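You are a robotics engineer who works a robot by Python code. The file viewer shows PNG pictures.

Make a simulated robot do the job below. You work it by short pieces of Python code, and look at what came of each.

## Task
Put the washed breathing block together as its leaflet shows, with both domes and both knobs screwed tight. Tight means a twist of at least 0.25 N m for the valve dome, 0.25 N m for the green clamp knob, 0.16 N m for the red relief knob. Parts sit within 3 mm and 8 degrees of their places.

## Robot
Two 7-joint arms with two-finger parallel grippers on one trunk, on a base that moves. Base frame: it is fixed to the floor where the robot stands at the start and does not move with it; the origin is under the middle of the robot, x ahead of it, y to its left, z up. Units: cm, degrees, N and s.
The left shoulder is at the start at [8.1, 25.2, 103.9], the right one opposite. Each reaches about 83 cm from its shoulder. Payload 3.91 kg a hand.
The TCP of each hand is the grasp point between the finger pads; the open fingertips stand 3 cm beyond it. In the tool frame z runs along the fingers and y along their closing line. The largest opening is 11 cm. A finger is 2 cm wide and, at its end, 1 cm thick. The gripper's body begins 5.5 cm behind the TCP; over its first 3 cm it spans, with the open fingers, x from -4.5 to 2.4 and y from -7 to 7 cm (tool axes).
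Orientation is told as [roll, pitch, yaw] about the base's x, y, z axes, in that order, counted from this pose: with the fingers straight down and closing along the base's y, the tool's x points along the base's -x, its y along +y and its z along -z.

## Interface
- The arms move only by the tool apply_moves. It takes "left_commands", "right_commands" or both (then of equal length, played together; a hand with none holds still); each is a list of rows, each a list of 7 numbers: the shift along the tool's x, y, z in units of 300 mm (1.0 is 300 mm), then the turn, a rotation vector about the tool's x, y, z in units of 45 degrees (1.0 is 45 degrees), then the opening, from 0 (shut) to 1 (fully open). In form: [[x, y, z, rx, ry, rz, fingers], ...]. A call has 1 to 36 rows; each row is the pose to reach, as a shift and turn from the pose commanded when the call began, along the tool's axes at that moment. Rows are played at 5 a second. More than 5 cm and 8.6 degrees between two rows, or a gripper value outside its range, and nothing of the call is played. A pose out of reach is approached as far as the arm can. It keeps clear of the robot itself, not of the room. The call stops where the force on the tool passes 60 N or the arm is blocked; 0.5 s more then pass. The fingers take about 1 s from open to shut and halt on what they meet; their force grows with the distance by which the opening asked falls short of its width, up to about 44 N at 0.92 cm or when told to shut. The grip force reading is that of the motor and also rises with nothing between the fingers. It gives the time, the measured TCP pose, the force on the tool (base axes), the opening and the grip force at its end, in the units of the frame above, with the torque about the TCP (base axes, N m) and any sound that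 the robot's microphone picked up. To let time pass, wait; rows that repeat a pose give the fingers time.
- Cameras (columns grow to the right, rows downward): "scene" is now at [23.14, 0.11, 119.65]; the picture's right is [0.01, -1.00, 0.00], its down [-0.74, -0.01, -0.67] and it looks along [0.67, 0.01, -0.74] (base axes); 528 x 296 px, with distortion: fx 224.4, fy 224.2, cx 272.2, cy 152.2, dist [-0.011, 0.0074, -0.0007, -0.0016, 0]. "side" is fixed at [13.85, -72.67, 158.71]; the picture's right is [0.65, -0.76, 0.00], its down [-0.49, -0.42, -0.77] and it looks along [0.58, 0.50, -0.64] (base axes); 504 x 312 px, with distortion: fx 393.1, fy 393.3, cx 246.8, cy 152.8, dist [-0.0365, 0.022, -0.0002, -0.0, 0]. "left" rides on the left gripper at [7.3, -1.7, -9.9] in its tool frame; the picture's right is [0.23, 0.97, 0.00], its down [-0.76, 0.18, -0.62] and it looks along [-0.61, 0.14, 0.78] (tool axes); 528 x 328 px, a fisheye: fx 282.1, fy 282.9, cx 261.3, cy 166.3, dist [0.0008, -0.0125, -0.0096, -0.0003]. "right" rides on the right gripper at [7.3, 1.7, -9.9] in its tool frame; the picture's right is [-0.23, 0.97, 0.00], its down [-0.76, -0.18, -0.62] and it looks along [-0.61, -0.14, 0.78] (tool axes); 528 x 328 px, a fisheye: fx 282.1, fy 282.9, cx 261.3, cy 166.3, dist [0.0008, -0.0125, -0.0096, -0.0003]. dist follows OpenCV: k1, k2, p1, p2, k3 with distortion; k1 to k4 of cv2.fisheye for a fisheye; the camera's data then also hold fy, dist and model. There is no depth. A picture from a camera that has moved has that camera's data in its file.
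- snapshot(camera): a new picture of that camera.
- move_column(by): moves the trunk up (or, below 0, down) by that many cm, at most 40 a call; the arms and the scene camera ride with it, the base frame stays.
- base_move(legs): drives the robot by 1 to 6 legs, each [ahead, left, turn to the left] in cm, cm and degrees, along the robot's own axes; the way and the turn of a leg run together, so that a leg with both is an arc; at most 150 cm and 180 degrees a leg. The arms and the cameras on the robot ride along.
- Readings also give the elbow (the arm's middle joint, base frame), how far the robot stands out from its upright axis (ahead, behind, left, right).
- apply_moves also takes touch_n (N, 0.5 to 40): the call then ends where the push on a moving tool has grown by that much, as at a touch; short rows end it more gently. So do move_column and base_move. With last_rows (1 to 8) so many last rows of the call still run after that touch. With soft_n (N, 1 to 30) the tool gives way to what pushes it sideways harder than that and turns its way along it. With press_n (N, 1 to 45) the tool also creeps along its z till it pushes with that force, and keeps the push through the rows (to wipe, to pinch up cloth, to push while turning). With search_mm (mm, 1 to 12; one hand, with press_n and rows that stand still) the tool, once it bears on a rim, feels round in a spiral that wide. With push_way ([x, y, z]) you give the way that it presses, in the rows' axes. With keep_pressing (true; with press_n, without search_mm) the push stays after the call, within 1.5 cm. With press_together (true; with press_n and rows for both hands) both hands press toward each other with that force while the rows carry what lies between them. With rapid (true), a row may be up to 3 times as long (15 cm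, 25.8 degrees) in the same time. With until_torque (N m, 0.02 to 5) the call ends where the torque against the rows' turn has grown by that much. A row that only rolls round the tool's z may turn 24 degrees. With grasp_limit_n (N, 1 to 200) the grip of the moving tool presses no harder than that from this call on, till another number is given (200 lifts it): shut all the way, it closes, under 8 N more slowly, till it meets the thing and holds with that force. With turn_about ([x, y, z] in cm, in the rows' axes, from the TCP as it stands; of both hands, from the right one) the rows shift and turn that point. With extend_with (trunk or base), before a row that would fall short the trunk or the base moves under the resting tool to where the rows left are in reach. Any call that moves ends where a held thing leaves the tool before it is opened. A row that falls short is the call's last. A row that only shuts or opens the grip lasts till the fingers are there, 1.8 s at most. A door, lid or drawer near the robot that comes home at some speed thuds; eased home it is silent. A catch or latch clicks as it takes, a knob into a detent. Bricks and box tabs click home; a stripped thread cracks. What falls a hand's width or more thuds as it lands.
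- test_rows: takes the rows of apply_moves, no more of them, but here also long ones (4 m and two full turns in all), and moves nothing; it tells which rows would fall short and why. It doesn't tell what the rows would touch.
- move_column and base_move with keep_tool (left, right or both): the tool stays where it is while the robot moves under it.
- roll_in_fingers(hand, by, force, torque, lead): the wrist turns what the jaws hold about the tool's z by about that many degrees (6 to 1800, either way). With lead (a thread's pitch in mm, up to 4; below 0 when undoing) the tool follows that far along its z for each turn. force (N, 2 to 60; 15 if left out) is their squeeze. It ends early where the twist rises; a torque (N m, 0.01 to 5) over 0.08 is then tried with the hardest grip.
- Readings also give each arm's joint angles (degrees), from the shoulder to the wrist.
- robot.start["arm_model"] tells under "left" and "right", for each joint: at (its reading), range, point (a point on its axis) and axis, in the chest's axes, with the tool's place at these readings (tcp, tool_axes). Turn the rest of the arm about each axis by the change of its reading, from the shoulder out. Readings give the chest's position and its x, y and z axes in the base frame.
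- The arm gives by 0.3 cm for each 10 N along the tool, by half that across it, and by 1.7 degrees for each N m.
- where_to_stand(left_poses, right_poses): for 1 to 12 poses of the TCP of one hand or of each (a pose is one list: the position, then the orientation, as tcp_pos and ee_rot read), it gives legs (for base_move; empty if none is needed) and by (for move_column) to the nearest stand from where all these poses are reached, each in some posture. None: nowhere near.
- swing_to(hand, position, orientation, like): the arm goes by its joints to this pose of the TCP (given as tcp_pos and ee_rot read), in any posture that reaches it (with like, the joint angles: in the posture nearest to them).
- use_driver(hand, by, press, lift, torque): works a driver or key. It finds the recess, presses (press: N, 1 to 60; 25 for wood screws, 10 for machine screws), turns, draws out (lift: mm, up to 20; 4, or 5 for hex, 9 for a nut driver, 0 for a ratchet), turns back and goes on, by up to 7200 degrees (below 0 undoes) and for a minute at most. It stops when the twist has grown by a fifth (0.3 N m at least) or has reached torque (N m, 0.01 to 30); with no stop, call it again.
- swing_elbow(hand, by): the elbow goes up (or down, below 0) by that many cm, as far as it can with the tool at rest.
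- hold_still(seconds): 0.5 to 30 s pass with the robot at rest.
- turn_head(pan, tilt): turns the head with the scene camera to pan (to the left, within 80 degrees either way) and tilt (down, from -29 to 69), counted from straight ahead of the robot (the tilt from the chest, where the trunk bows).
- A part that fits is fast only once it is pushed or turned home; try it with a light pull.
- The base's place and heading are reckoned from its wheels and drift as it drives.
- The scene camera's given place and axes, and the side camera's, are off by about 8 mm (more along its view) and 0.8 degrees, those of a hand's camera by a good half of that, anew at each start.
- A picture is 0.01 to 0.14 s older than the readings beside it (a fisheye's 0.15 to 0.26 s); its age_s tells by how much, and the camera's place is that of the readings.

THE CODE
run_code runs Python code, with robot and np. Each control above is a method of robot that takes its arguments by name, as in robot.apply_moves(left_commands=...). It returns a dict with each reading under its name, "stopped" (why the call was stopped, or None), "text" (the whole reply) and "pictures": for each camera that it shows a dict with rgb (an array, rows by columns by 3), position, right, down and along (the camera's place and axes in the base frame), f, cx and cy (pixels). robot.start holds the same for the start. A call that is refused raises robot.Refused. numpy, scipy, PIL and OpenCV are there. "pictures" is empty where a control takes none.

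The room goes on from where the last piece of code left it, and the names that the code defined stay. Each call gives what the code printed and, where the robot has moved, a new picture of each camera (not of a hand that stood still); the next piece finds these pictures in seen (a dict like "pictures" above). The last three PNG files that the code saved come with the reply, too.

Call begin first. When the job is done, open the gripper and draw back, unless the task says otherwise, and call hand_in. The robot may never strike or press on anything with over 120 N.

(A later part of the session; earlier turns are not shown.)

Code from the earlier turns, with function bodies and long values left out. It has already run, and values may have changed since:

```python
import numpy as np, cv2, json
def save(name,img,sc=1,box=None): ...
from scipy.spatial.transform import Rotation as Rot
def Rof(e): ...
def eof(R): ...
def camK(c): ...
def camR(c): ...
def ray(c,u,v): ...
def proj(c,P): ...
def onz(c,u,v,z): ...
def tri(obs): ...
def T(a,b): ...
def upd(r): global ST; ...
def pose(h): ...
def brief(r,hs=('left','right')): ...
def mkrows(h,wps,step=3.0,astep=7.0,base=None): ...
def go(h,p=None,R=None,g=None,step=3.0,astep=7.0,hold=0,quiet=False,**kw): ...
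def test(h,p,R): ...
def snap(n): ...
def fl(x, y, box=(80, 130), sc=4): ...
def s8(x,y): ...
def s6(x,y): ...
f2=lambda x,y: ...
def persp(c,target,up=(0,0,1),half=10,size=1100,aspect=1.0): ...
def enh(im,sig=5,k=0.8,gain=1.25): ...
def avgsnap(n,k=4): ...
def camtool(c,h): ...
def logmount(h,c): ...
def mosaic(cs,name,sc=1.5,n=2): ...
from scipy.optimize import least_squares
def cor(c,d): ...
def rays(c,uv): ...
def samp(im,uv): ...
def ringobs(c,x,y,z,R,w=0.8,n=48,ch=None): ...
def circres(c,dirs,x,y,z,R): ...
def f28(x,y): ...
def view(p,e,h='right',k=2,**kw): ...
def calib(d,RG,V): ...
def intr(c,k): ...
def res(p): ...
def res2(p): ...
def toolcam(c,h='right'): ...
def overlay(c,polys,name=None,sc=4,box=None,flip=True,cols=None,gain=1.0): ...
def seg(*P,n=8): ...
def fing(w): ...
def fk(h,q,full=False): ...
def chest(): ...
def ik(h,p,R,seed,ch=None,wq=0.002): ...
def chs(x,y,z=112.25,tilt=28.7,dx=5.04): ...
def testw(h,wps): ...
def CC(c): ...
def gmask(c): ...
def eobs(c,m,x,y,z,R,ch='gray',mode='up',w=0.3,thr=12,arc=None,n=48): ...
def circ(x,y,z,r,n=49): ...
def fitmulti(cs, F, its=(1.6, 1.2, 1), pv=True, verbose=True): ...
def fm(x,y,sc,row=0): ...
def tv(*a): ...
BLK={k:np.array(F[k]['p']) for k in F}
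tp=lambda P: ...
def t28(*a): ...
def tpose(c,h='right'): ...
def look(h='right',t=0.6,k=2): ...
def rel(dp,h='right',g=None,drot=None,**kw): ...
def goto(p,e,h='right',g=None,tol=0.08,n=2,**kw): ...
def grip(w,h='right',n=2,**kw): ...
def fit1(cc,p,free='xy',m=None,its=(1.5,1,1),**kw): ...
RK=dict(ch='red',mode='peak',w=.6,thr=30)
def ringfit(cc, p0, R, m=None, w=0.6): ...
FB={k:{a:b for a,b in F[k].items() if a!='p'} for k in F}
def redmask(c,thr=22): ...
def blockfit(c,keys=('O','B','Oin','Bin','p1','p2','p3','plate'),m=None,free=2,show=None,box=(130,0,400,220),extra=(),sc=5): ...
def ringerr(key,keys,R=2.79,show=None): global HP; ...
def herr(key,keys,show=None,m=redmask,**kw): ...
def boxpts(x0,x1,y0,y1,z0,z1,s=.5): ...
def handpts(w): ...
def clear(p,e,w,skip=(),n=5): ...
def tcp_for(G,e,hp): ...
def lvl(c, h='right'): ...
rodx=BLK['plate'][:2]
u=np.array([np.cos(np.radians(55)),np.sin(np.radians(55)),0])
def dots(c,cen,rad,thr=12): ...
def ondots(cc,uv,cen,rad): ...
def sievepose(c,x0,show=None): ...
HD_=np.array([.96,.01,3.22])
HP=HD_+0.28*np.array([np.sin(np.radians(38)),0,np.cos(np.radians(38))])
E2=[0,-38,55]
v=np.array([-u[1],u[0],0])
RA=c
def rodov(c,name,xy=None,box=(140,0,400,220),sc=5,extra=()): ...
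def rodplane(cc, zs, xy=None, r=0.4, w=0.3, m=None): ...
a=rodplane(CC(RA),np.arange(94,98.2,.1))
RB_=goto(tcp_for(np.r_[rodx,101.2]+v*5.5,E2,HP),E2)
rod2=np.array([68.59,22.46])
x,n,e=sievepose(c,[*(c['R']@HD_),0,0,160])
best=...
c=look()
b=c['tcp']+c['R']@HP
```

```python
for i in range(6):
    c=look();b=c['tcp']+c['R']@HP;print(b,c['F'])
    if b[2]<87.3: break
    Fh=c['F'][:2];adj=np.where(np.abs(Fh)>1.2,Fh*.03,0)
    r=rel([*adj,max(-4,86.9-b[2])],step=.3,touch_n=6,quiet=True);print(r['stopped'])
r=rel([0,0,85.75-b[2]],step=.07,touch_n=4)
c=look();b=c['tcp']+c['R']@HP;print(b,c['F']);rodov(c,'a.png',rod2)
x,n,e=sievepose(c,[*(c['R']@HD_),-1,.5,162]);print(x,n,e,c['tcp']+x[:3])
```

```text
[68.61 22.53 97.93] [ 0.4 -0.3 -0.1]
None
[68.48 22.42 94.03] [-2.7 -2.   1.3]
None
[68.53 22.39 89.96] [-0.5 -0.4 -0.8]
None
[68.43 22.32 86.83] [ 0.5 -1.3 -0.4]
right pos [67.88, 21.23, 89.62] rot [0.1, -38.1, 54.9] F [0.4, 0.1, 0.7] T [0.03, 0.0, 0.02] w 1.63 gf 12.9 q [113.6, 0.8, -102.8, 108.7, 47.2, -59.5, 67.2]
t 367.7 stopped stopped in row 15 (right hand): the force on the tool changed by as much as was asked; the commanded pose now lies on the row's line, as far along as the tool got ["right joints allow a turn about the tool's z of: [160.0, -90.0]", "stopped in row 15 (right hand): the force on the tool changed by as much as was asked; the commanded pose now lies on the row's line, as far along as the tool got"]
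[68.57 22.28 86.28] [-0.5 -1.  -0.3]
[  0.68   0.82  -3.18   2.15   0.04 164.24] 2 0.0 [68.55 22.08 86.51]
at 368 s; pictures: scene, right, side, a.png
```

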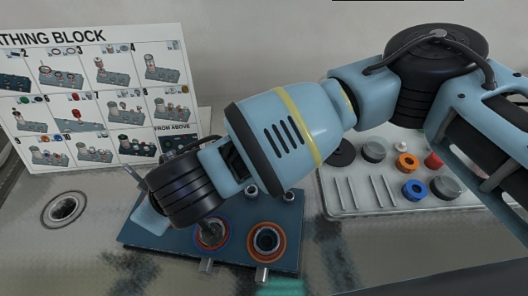

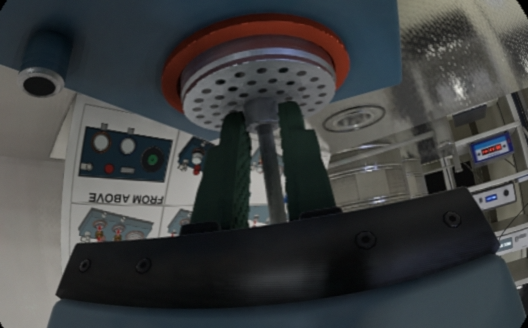

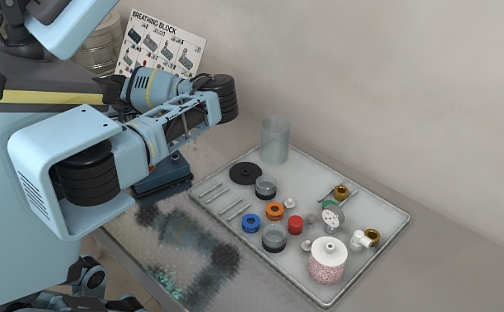

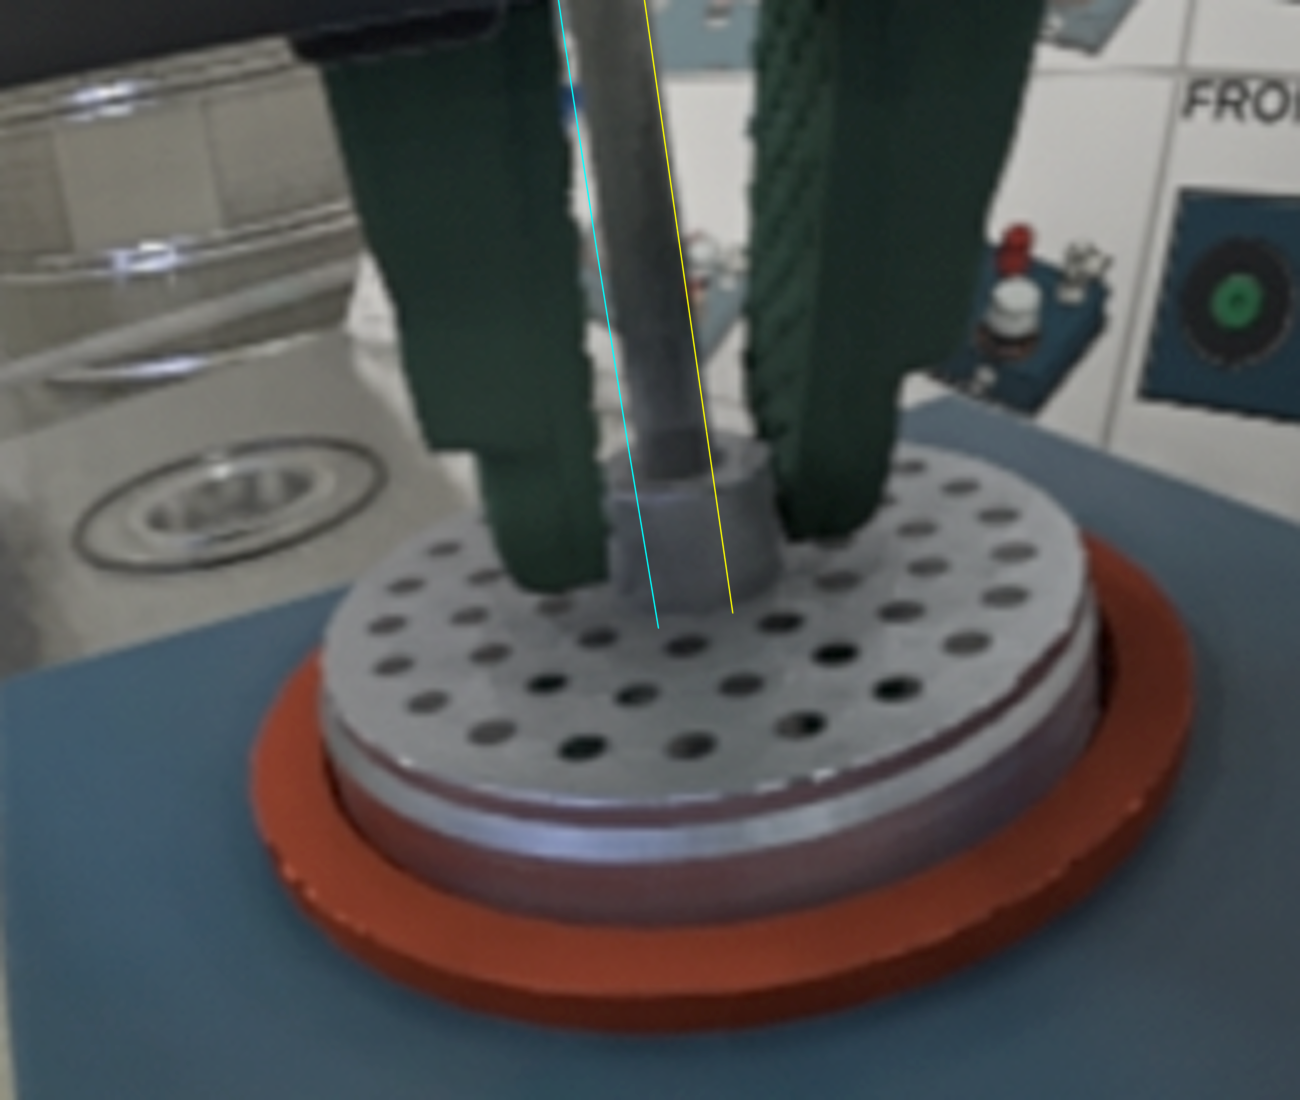

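```python
grip(3.6)
rel(-u*5+[0,0,4],step=1,quiet=True)
c=look();overlay(CC(c),[],'a.png',4,(90,0,440,220),gain=1.3)
rel(-u*2+[0,-5,6],step=2,quiet=True)
go('right',[68,-10,100],[0,0,30],quiet=True)
for yaw in(0,30,55,90):
    print(yaw,testw('right',[([68.6,10,110.5],[0,0,yaw]),([68.6,22.5,110.5],[0,0,yaw]),([68.6,22.5,96],[0,0,yaw])])[:250])
    print(clear(np.array([65.45,-52.6,89.6]),[0,0,yaw],9.3,skip=('cart','carthub'),n=2))
```

```text
right pos [67.89, 21.25, 89.63] rot [0.1, -38.1, 54.9] F [-0.6, -0.6, 0.8] T [0.02, 0.02, 0.0] w 3.62 gf 0.1 q [113.6, 0.7, -102.8, 108.6, 47.2, -59.5, 67.2]
t 369.0 stopped None ["right joints allow a turn about the tool's z of: [160.0, -90.0]"]
0 right hand would fall short: row 5, 6, 7 (row 5: the arm would meet the robot's body; short by 3.9 cm and 0.0 degrees; another posture of the arm reaches the last pose; with extend_with the robot looks for a place from which the rows are in reach)
[(3.94, 'f+', 'disc2'), (5.09, 'f+', 'dome2')]
30 right hand would fall short: row 5, 6, 7 (row 5: the arm would meet the robot's body; short by 3.9 cm and 0.0 degrees; another posture of the arm reaches the last pose; with extend_with the robot looks for a place from which the rows are in reach)
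[(5.1, 'f+', 'disc2'), (5.35, 'f+', 'dome2')]
55 right hand would fall short: row 5, 6, 7 (row 5: the arm would meet the robot's body; short by 3.8 cm and 0.0 degrees; another posture of the arm reaches the last pose; with extend_with the robot looks for a place from which the rows are in reach)
[(3.99, 'f-', 'elbow'), (4.6, 'f-', 'elbows')]
90 right hand would fall short: row 7, 8, 9 (row 7: the arm would meet the robot's body; short by 3.6 cm and 0.0 degrees; another posture of the arm reaches the last pose; with extend_with the robot looks for a place from which the rows are in reach)
[(3.69, 'f-', 'gauge'), (3.79, 'f-', 'elbow')]
at 375 s; pictures: scene, right, side, a.png
```

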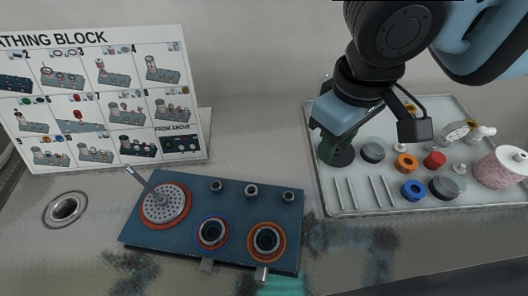

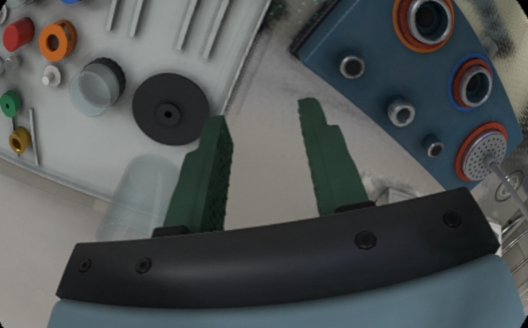

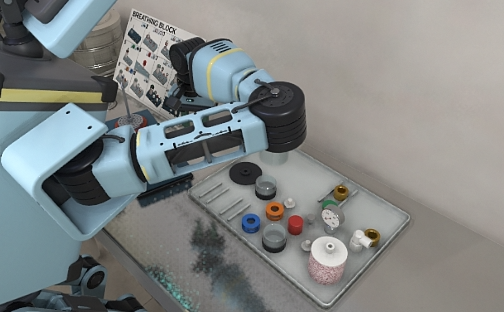

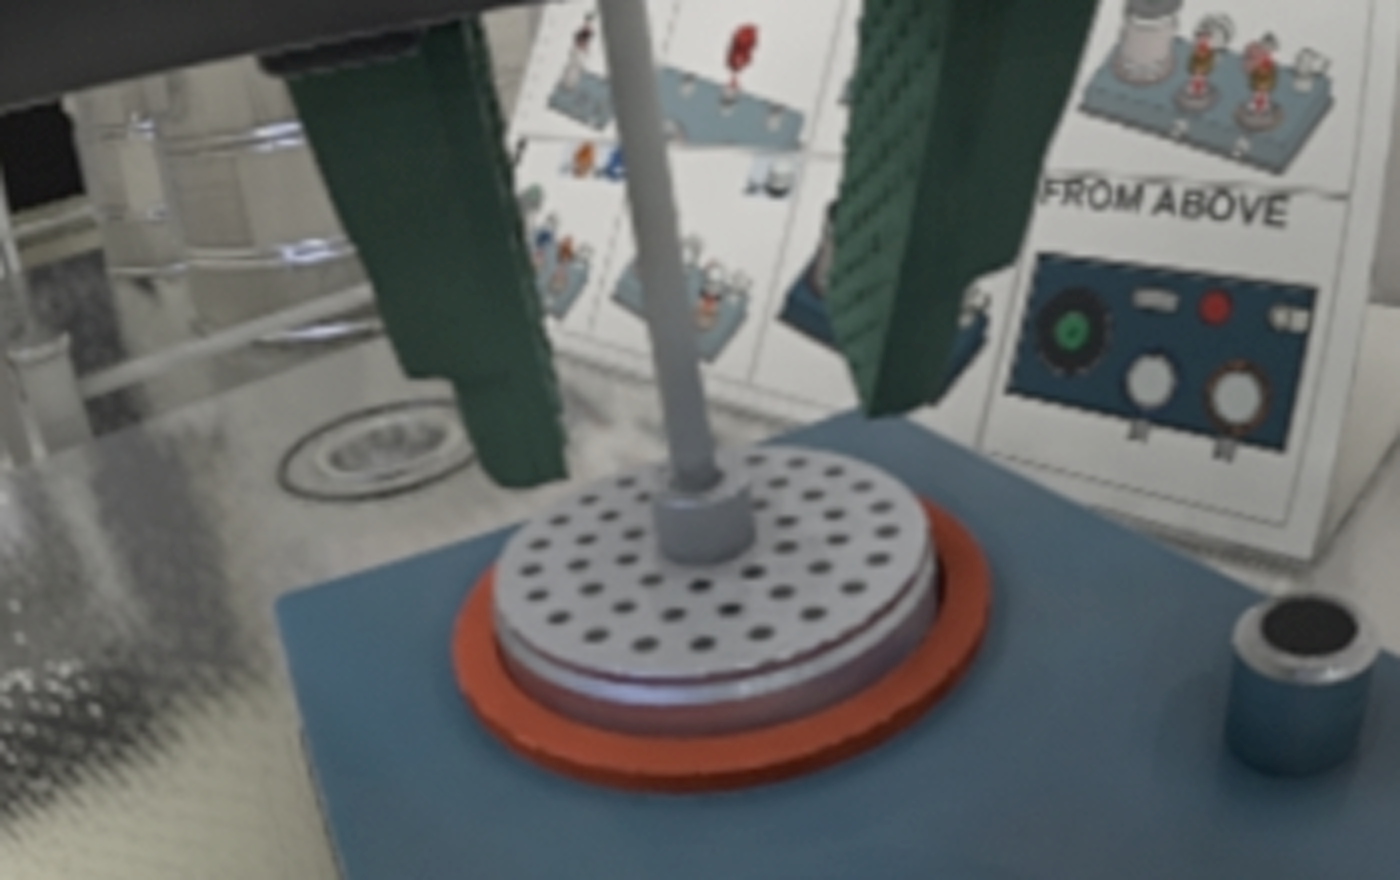

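```python
E1=[0,0,30]
go('right',[66,-35,100],E1,g=9.4/11,quiet=True)
c=goto([65.45,-52.6,95],E1)
CK=dict(mode='up',thr=15,w=.2)
q,n,e=fit1(CC(c),[65.5,-52.6,89.69,.44],m=gmask(c),**CK);print(q,n,e)
q2,n,e=fit1(CC(c),[q[0],q[1],88.08,3.91],m=gmask(c),mode='down',thr=15,w=.3,ch='G');print(q2,n,e)
overlay(CC(c),[circ(*q),circ(*q2),circ(q[0],q[1],80.5,3.91)],'a.png',5,(140,0,400,220))
```

```text
at [ 65.53 -52.53  95.  ] [ 0.43 -0.09 29.92] F [-0.2  0.2 -0.1] w 9.37 q [117.2, 95.2, -90.3, 102.5, 90.4, -90.3, -22.6]
[ 65.6  -52.51  89.69   0.44] 48 0.49
[ 65.57 -52.53  88.08   3.91] 48 0.5
at 381 s; pictures: scene, right, side, a.png
```

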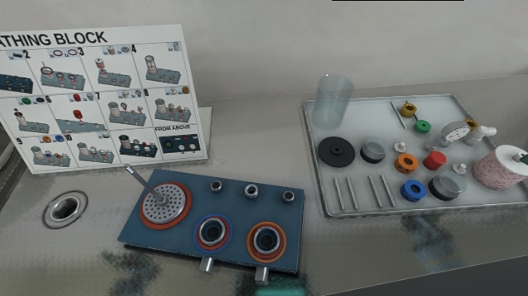

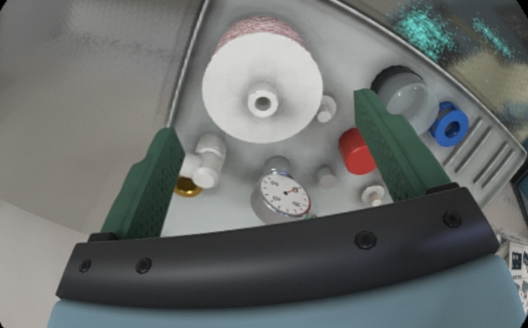

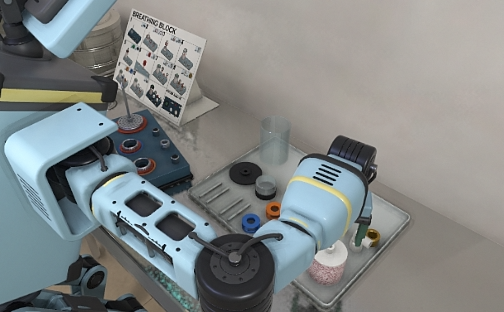

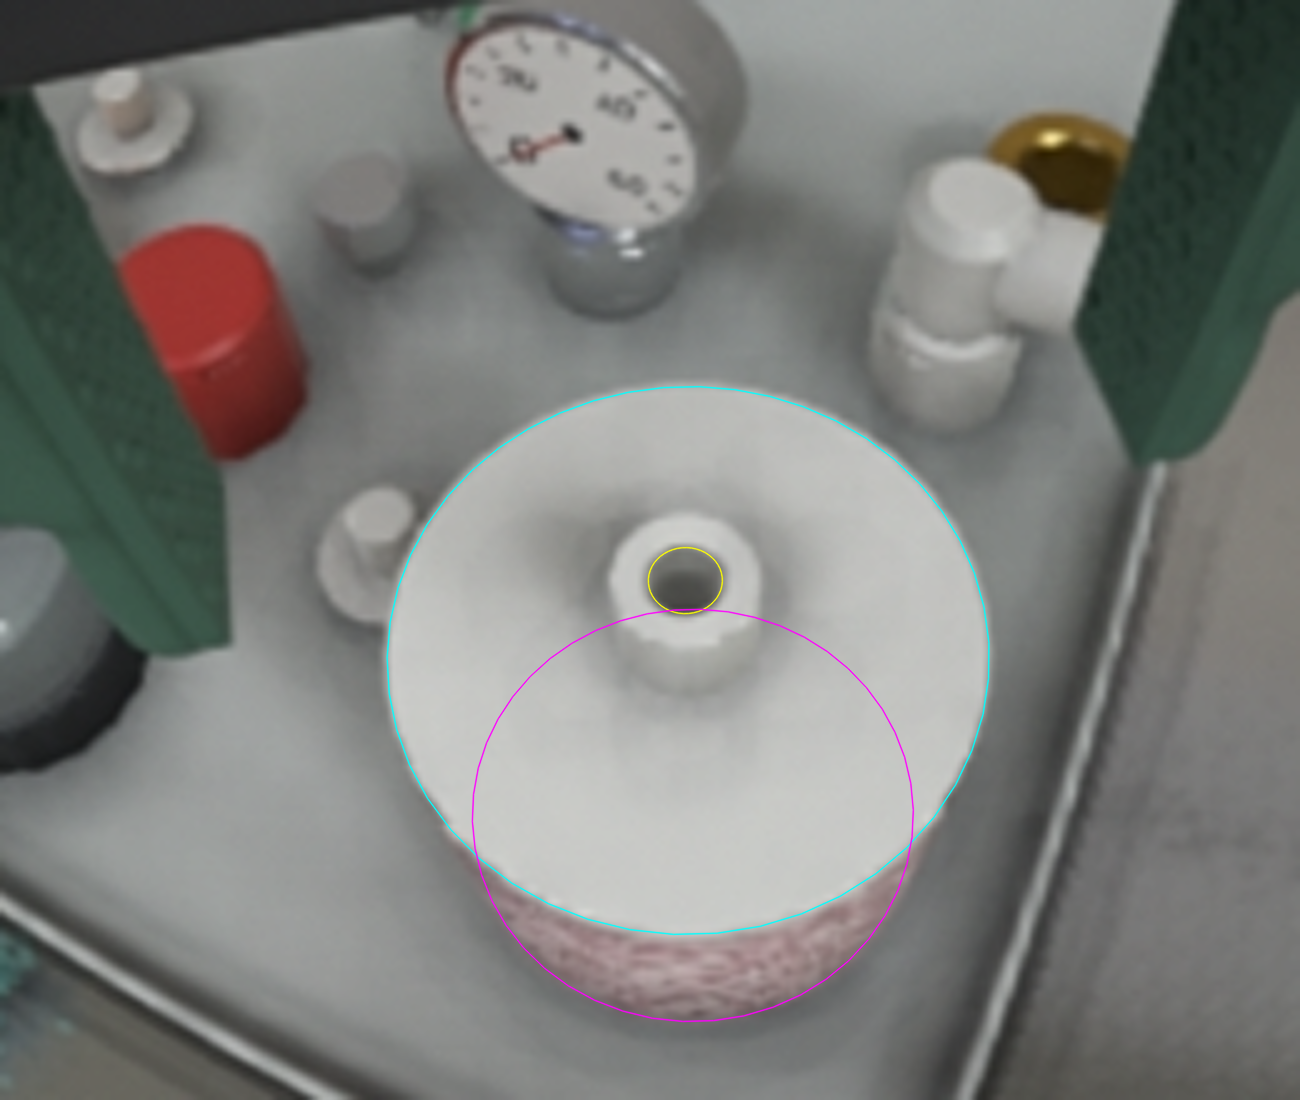

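```python
c=goto([65.58,-52.52,89.5],E1,step=1,touch_n=3)
def cartfit(c,top,show=None):
    cc=lvl(c);m=gmask(c)
    q2,n2,e2=fit1(cc,[*top,3.9],'xyz',m=m,mode='down',thr=15,w=.3,ch='G')
    q,n,e=fit1(cc,[q2[0],q2[1],q2[2]+1.61,.45],m=m,**CK)
    qb,nb,eb=fit1(cc,[q2[0],q2[1],q2[2]-7.58,3.9],m=m,mode='down',thr=4,w=.4,ch='red',arc=(0,50))
    print('top',q2,n2,e2,'hole',q,n,e,'bottom',qb,nb,eb)
    if show: overlay(cc,[circ(*q),circ(*q2),circ(q2[0],q2[1],q2[2]-7.58,3.9)],show,5,(130,0,400,220))
    return q2[:3]
t0=cartfit(c,[0,0,-1.42]);print(t0+c['tcp'])
r=grip(0,grasp_limit_n=20)
c=look();print(c['F']);t1=cartfit(c,t0)
r=rel([0,0,2],step=.5)
c=look();print(c['F'],eof(c['R']));t2=cartfit(c,t1,'a.png');print(c['R'].T@t2)
```

```text
at [ 65.63 -52.54  89.46] [ 0.05  0.27 29.95] F [-0.6 -0.1  0.4] w 9.37 q [111.5, 94.3, -94.3, 101.9, 88.4, -80.9, -22.2]
top [-0.11  0.01 -1.3   3.9 ] 42 1.02 hole [-0.09  0.02  0.31  0.45] 48 0.4 bottom [-0.    0.03 -8.88  3.9 ] 14 0.19
[ 65.51 -52.53  88.17]
right pos [65.74, -52.39, 89.54] rot [-0.1, 0.2, 29.8] F [-0.5, 0.2, -0.1] T [-0.12, -0.01, -0.01] w 7.78 gf 17.2 q [111.5, 94.3, -94.3, 101.9, 88.4, -80.8, -22.2]
t 386.0 stopped None ["right joints allow a turn about the tool's z of: [190.0, -150.0]"]
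[ 0.4 -0.3  0.6]
top [-0.1  -0.02 -1.28  3.9 ] 32 0.72 hole [-0.08 -0.02  0.33  0.45] 48 0.55 bottom [ 0.   -0.   -8.86  3.9 ] 14 0.25
right pos [65.62, -52.68, 91.45] rot [0.0, 0.2, 29.8] F [0.9, 0.1, -4.8] T [-0.02, 0.0, 0.02] w 7.78 gf 16.9 q [112.5, 94.7, -91.8, 102.1, 89.1, -84.3, -22.5]
t 387.8 stopped None ["right joints allow a turn about the tool's z of: [190.0, -150.0]"]
[-0.1 -0.4 -5.6] [ 0.02  0.23 29.86]
top [-0.1  -0.02 -1.28  3.9 ] 31 0.76 hole [-0.08 -0.01  0.33  0.45] 48 0.53 bottom [-0.01 -0.   -8.86  3.9 ] 14 0.21
[0.09 0.04 1.29]
at 388 s; pictures: scene, right, side, a.png
```

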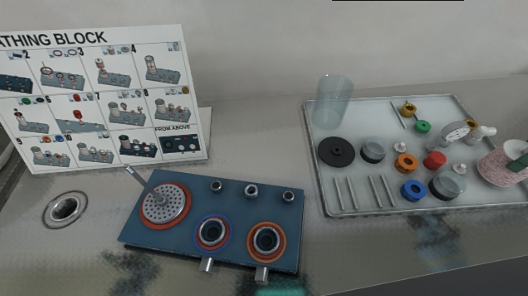

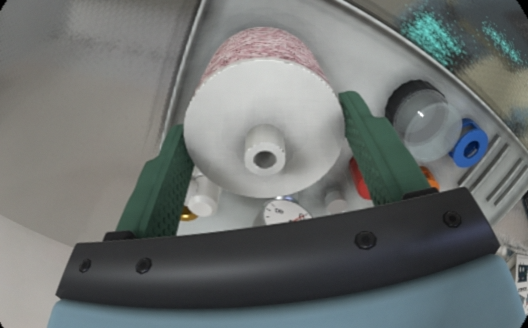

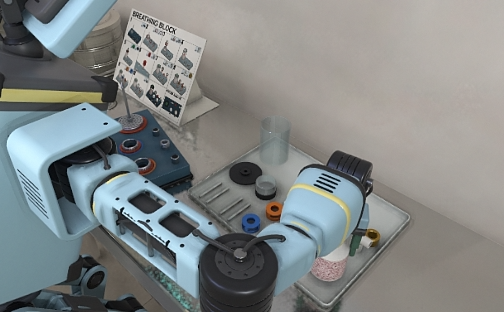

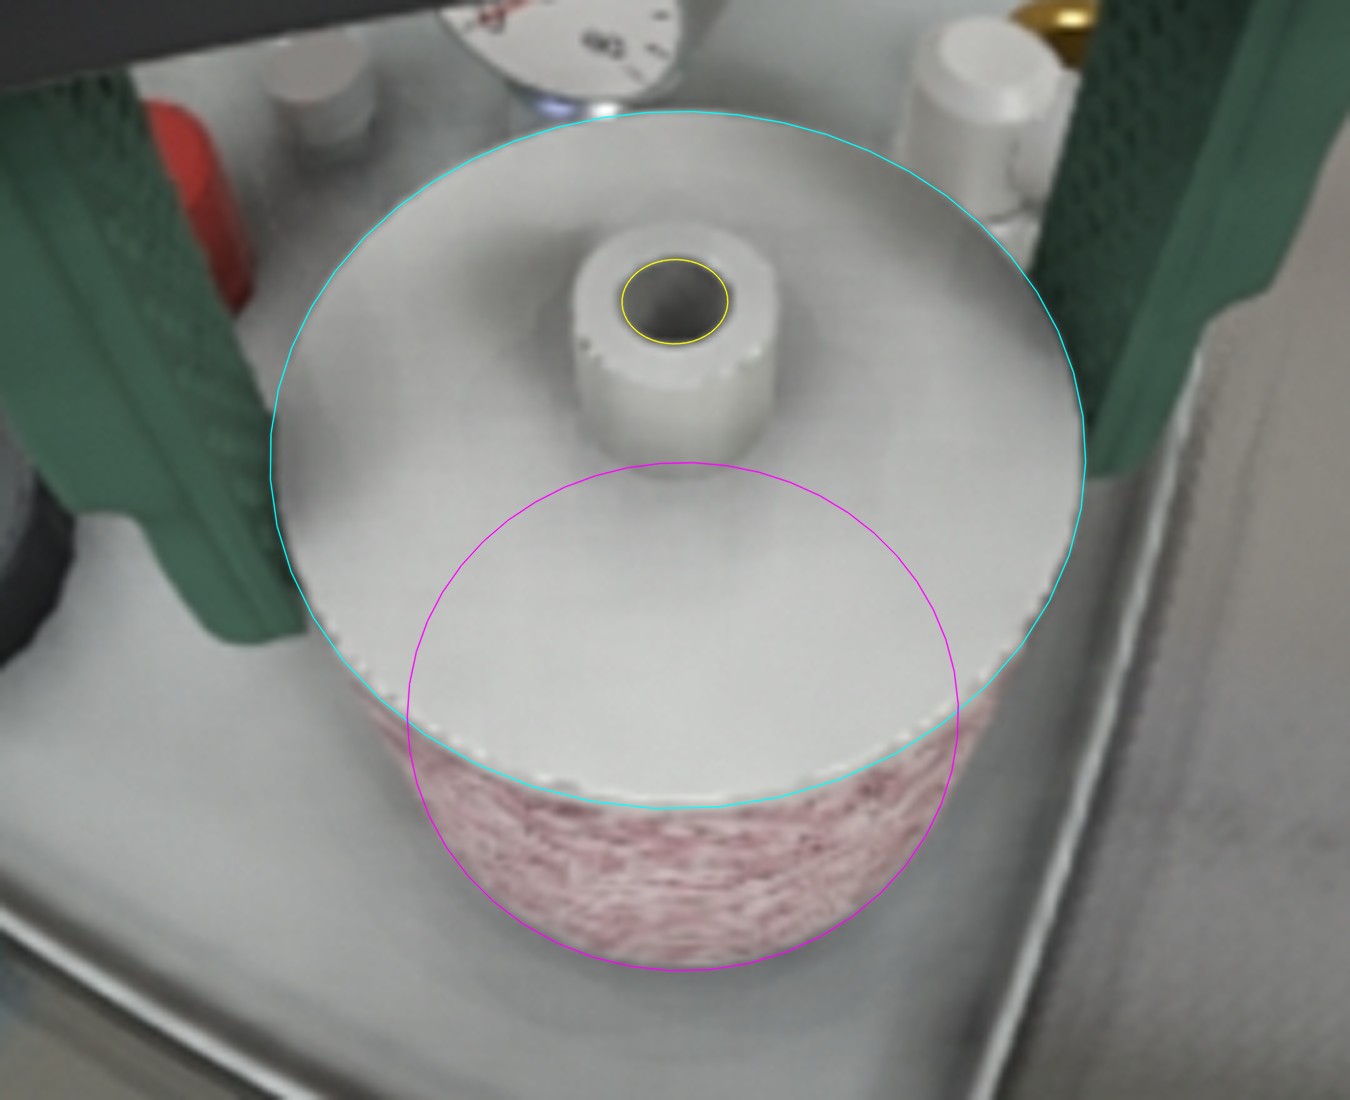

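```python
Rc0=c['R'].copy();HP=Rc0.T@np.array([-.05,-.01,-8.92])
grip(0,grasp_limit_n=30)
rel([0,0,12],step=1.5,quiet=True)
go('right',[68,-15,104],[0,0,45],step=2,quiet=True)
r=upd(robot.base_move(legs=[[-1,14,0]]));brief(r);print(r['robot x, y, heading'],r['chest position'])
for yaw in(30,55,75):
    print(yaw,testw('right',[([68.6,10,111.5],[0,0,yaw]),([68.6,22.5,111.5],[0,0,yaw]),([68.6,22.5,96],[0,0,yaw])])[:250])
```

```text
right pos [65.75, -52.71, 91.4] rot [0.0, 0.2, 29.8] F [0.1, 0.3, -4.9] T [-0.01, -0.04, 0.02] w 7.78 gf 26.7 q [112.4, 94.7, -91.9, 102.0, 89.1, -84.1, -22.6]
t 388.9 stopped None ["right joints allow a turn about the tool's z of: [190.0, -150.0]"]
left pos [69.51, 65.84, 116.52] rot [0.6, -6.2, -11.8] F [-0.2, 0.2, -0.4] T [-0.04, 0.0, 0.02] w 11.02 gf 0.1 q [156.3, 76.4, -98.2, 100.4, -76.7, 112.1, -165.7]
right pos [66.97, -1.15, 103.8] rot [0.1, 0.1, 45.0] F [0.3, 0.0, -5.7] T [-0.02, -0.02, -0.03] w 7.77 gf 26.1 q [116.1, 48.9, -71.7, 125.6, 100.5, -104.7, 33.2]
t 397.5 stopped None []
[27.32, 18.81, 0.1] [32.05, 18.89, 114.67]
30 every row is in reach
55 every row is in reach
75 every row is in reach
at 398 s; pictures: scene, right, left, side
```

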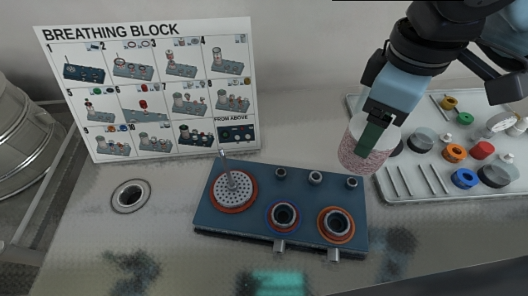

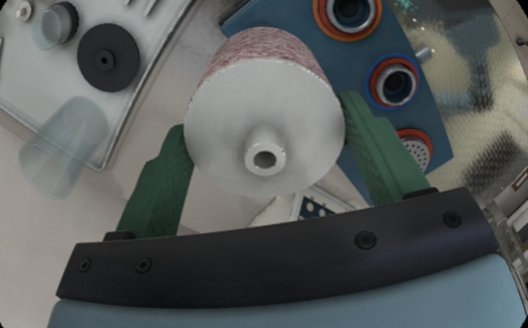

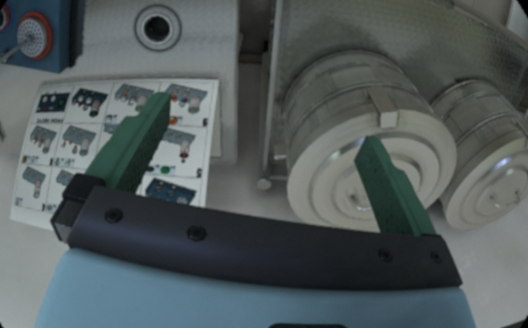

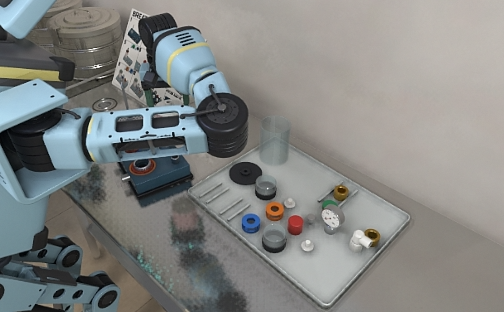

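```python
def Ryaw(R,yaw): return Rot.from_euler('z',yaw-eof(R)[2],degrees=True).as_matrix()@R
Rt=Ryaw(Rc0,-30)
print(testw('right',[([68.6,8,111.5],Rt),([68.6,22.5,111.5],Rt),([68.6,22.5,96],Rt)])[:250])
go('right',[68.6,6,111.3],Rt,step=2,quiet=True)
c=goto(np.r_[68.6,14,101.8]-Rt@HP,Rt,step=2)
def cartmask(c):
    m=np.zeros((328,528),np.uint8);tc=toolcam(c);P=np.vstack([circ(0,0,1.3,4.1),circ(0,0,8.95,4.1)]);cv2.fillConvexPoly(m,cv2.convexHull(proj(tc,P).astype(np.int32)),1);return m
sh=blockfit(c,keys=('p1','p2','p3','Oin','Bin'),m=cartmask(c),show='a.png',box=(60,0,460,200),sc=4,extra=[seg([68.62,22.59,87.7],[68.62,22.59,100.3])])
```

```text
every row is in reach
at [ 68.68  14.02 110.79] [  0.09   0.38 -30.22] F [ 0.8 -0.2 -5.3] w 7.77 q [136.5, 22.2, -83.9, 105.9, 111.7, -97.4, 116.5]
block shift [0.105, 0.212, 0.0] [('p3', 48), ('Oin', 48), ('Bin', 22)] 0.32
at 405 s; pictures: scene, right, side, a.png
```

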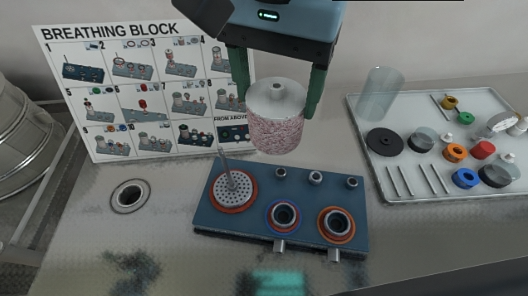

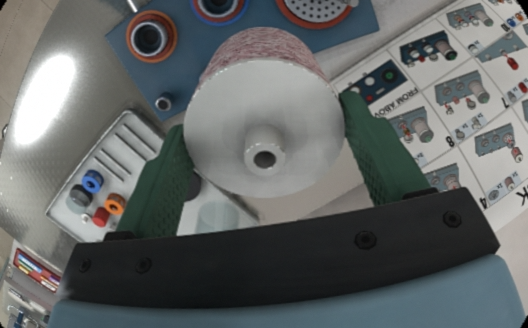

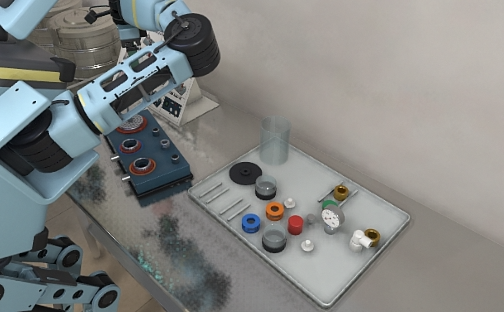

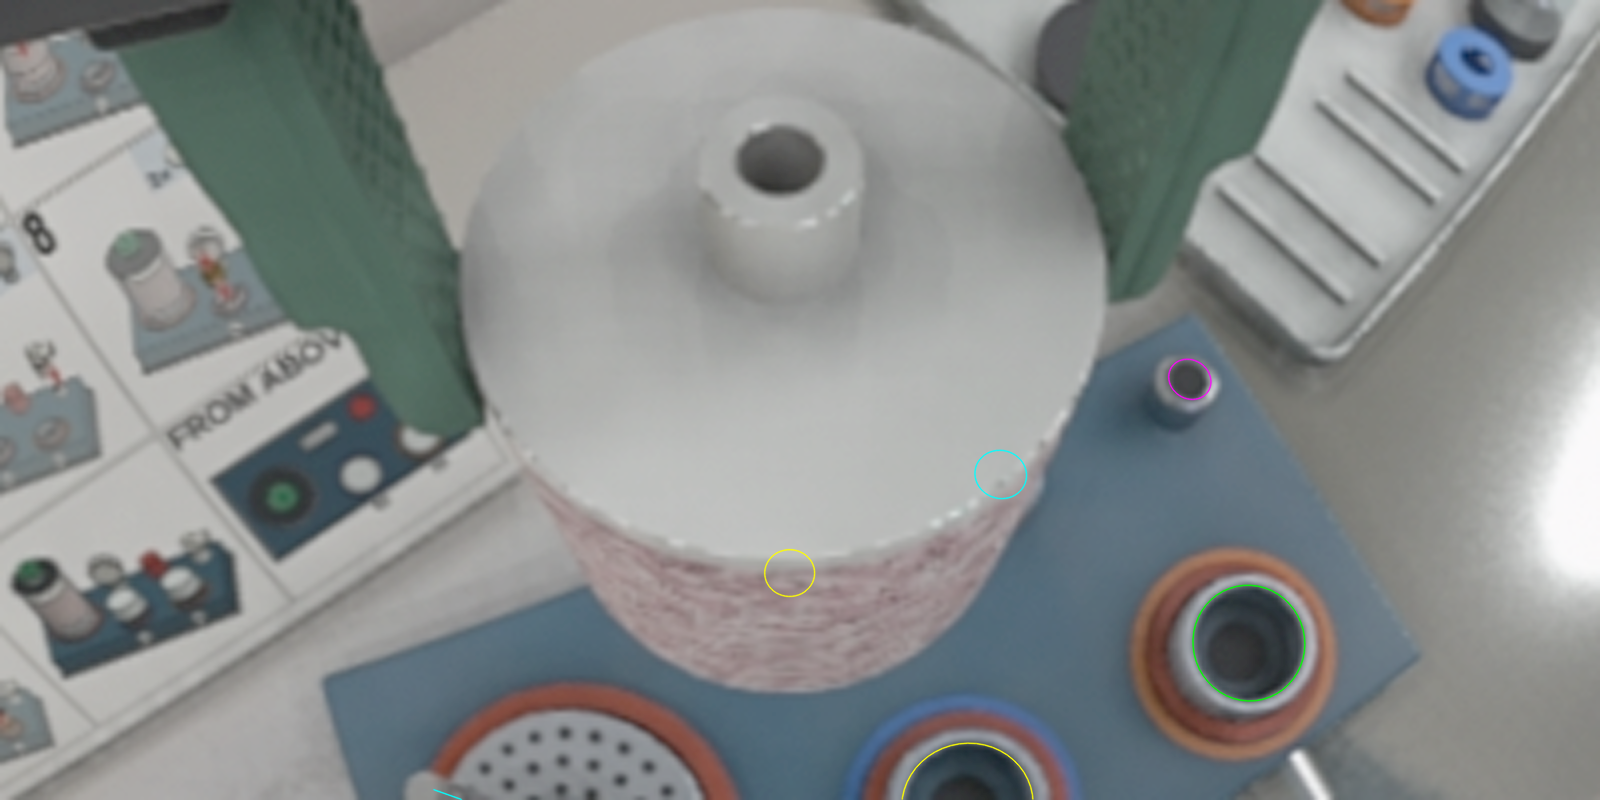

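```python
BLK0={k:v.copy() for k,v in BLK.items()}
def blockfit2(c,keys,m=None,psi=True):
    cc=CC(c);mm=gmask(c) if m is None else np.maximum(gmask(c),m);x=np.zeros(3);o0=BLK['plate'][:2]
    def P(k,x):
        p=BLK[k].copy();a=np.radians(x[2]);p[:2]=o0+x[:2]+np.array([[np.cos(a),-np.sin(a)],[np.sin(a),np.cos(a)]])@(p[:2]-o0);return p
    for sc_ in (1.8,1.3,1):
        O=[]
        for k in keys:
            kw=dict(FB[k]);kw['w']=kw.get('w',.3)*sc_;o=eobs(cc,mm,*P(k,x),**kw)
            if len(o)>=10: O.append((k,rays(cc,o)))
        f=least_squares(lambda v:np.concatenate([circres(cc,o,*P(k,v)) for k,o in O]+[[v[2]*(3 if psi else 1e3)]]),x,loss='soft_l1',f_scale=.4);x=f.x
    print('block',np.round(x,3).tolist(),[(k,len(o)) for k,o in O],round(float(f.fun.std()),2));return x
print(blockfit2(c,('p3','Oin','Bin'),cartmask(c)))
q,n,e=fit1(CC(c),[68.7,22.8,85.22,4.56],m=cartmask(c),**RK);print(q,n,e)
c=goto(np.r_[68.7,22.75,101.2]-Rt@HP,Rt,step=1.5)
x=blockfit2(c,('p1','p2','p3','Oin','Bin'),cartmask(c));b=c['tcp']+c['R']@HP;print(b,BLK['plate'][:2]+x[:2]-b[:2])
sh=blockfit(c,keys=('p1','p2','p3','Oin','Bin'),m=cartmask(c),show='a.png',box=(60,0,460,200),sc=4)
h=avgsnap('scene');overlay(h,[seg([68.7,22.75,87.7],[68.7,22.75,100.3]),circ(*b,3.9),circ(b[0],b[1],b[2]+7.6,3.9)],'b.png',6,(140,40,330,220),flip=False)
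```

```text
block [0.063, 0.23, 0.13] [('p3', 48), ('Oin', 48), ('Bin', 22)] 0.32
[0.06 0.23 0.13]
[68.78 22.71 85.22  4.56] 18 0.18
at [ 68.71  22.66 110.06] [ -0.43   0.2  -30.24] F [-0.6  0.5 -5.2] w 7.77 q [135.8, 7.4, -84.5, 94.3, 109.9, -96.4, 119.3]
block [0.079, 0.119, 0.08] [('p2', 30), ('p3', 48), ('Oin', 48), ('Bin', 48)] 0.26
[ 68.65  22.64 101.14] [0.05 0.07]
block shift [0.1, 0.11, 0.0] [('p2', 30), ('p3', 48), ('Oin', 48), ('Bin', 48)] 0.26
at 410 s; pictures: scene, right, side, a.png, b.png
```

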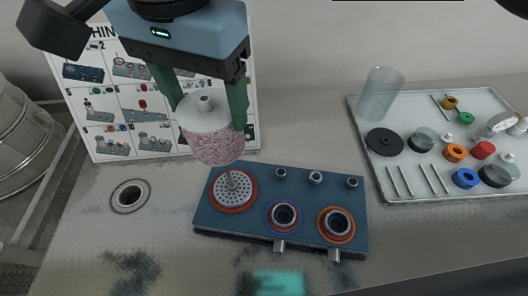

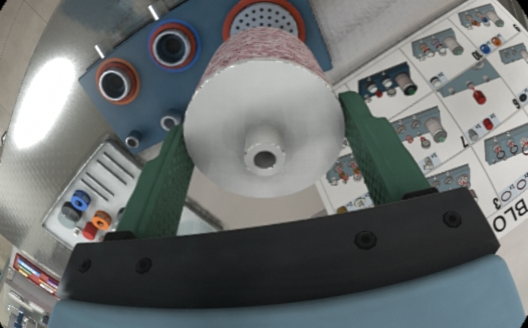

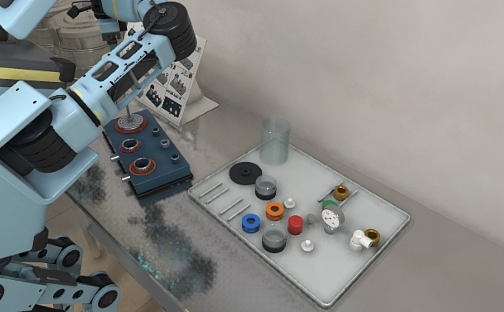

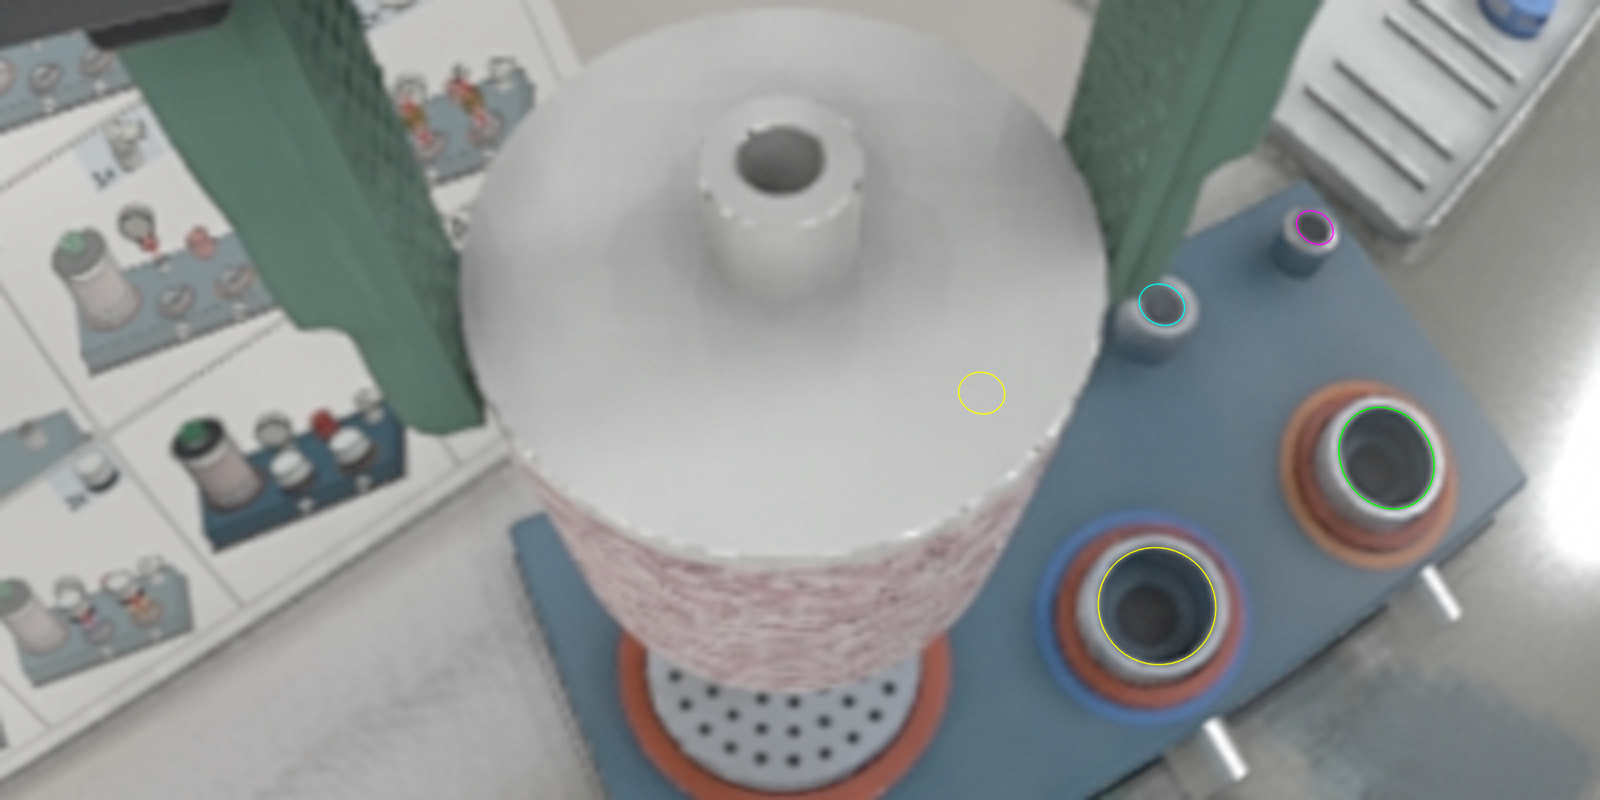

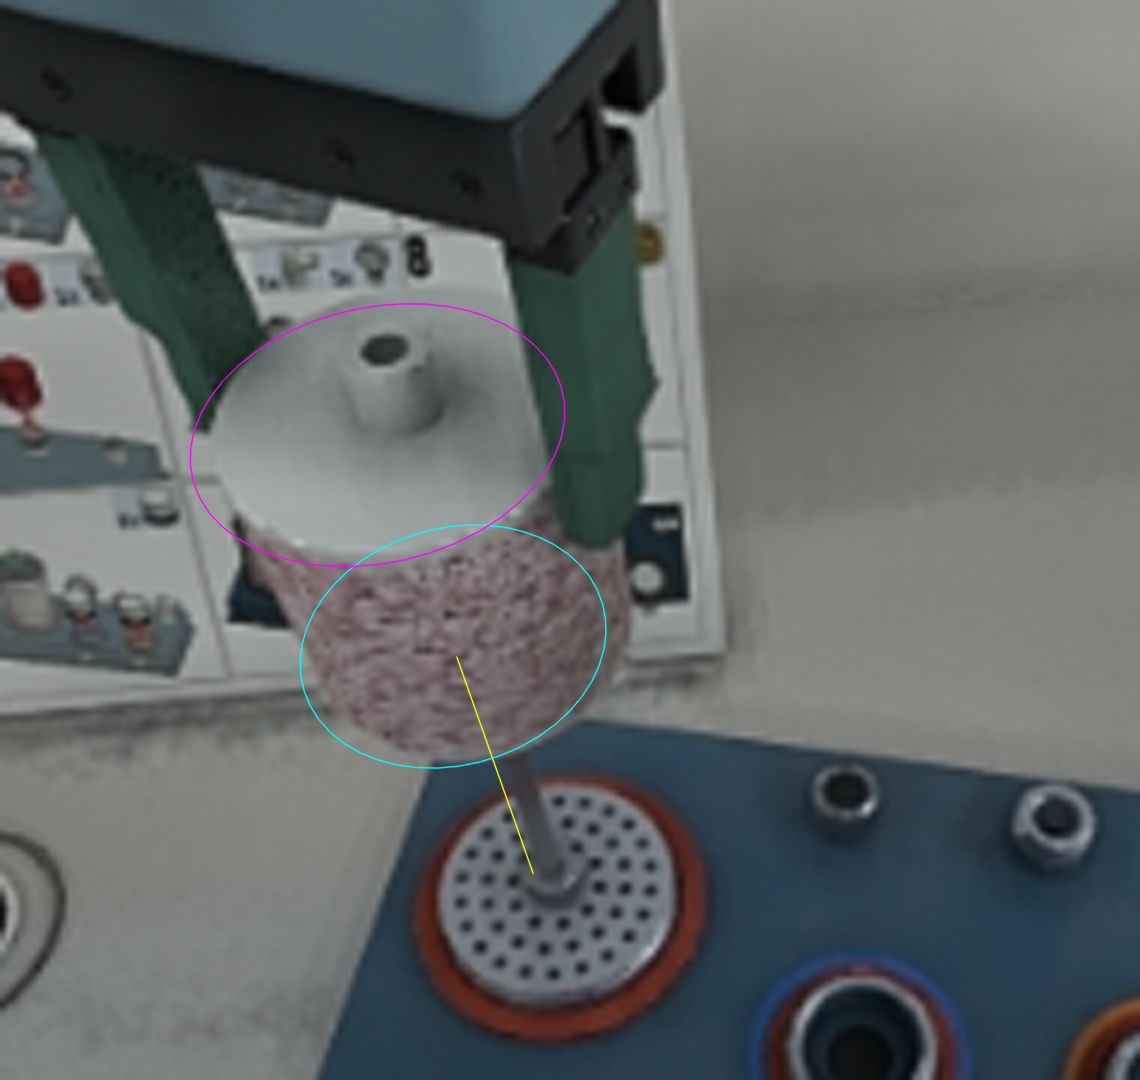

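```python
r=rel([.03,.04,-2.2],step=.08,touch_n=3)
c=look();x=blockfit2(c,('p2','p3','Oin','Bin'),cartmask(c));b=c['tcp']+c['R']@HP;print(b,BLK['plate'][:2]+x[:2]-b[:2],c['F'],c['T'])
t2=cartfit(c,t1)
```

```text
right pos [68.77, 22.88, 107.88] rot [-0.4, 0.2, -30.2] F [-0.6, 0.2, -4.5] T [0.01, 0.03, -0.01] w 7.77 gf 26.1 q [134.5, 7.5, -86.5, 95.6, 108.5, -94.2, 119.6]
t 416.1 stopped None ["right joints allow a turn about the tool's z of: [60.0, -290.0]"]
block [0.028, 0.158, 0.157] [('p2', 25), ('p3', 48), ('Oin', 48), ('Bin', 48)] 0.33
[68.69 22.78 98.91] [-0.04 -0.03] [-0.9 -0.4 -4.5] [-0.03  0.01  0.  ]
top [-0.06  0.09 -1.26  3.9 ] 26 1.19 hole [-0.06  0.07  0.35  0.45] 48 0.54 bottom [-0.03 -0.02 -8.84  3.9 ] 13 1.85
at 417 s; pictures: scene, right, side
```

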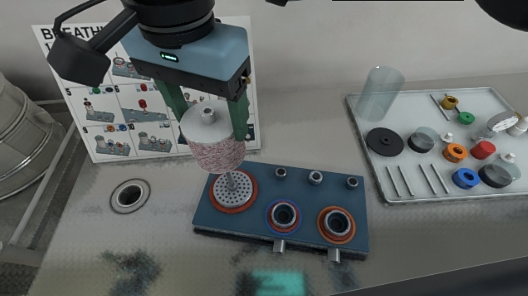

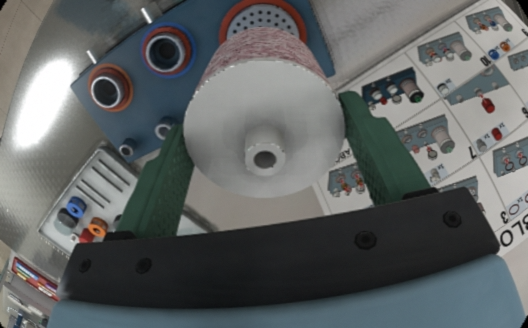

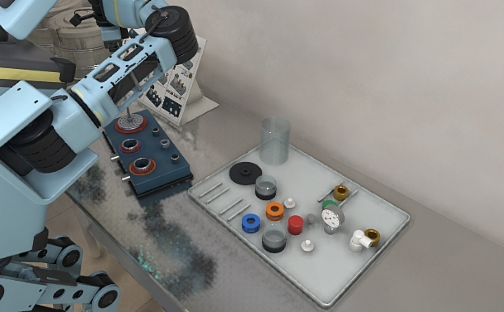

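```python
for i in range(6):
    c=look();b=c['tcp']+c['R']@HP;print(b,c['F'],c['T'])
    if b[2]<88.7: break
    Fh=c['F'][:2];adj=np.where(np.abs(Fh)>1.2,Fh*.03,0)
    r=rel([*adj,max(-3,88.4-b[2])],step=.25,touch_n=6,quiet=True);print(r['stopped'])
r=rel([0,0,86.2-b[2]],step=.07,touch_n=6)
c=look();b=c['tcp']+c['R']@HP;print(b,c['F'],c['T'])
```

```text
[68.68 22.78 98.91] [-1.5 -0.7 -6.8] [ 0.01  0.03 -0.01]
None
[68.59 22.64 95.9 ] [-0.2 -0.2 -4.4] [0.02 0.02 0.01]
None
[68.59 22.69 92.95] [ 0.5  0.6 -4.7] [0.   0.01 0.01]
None
[68.52 22.82 89.99] [ 0.1 -2.7 -4.7] [-0.02  0.02  0.  ]
None
[68.65 22.64 88.5 ] [-0.5  2.  -4.1] [ 0.08 -0.03  0.03]
right pos [68.68, 22.69, 96.82] rot [-0.5, 0.3, -30.3] F [0.7, -0.4, -5.4] T [-0.03, 0.01, 0.04] w 7.77 gf 26.0 q [125.6, 7.8, -95.8, 100.7, 98.3, -84.2, 122.2]
t 433.0 stopped stopped in row 12 (right hand): the force on the tool changed by as much as was asked; the commanded pose now lies on the row's line, as far along as the tool got ["right joints allow a turn about the tool's z of: [50.0, -290.0]", "stopped in row 12 (right hand): the force on the tool changed by as much as was asked; the commanded pose now lies on the row's line, as far along as the tool got"]
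[68.6  22.65 87.87] [-1.   0.6 -5. ] [-0.02  0.05 -0.02]
at 434 s; pictures: scene, right, side
```

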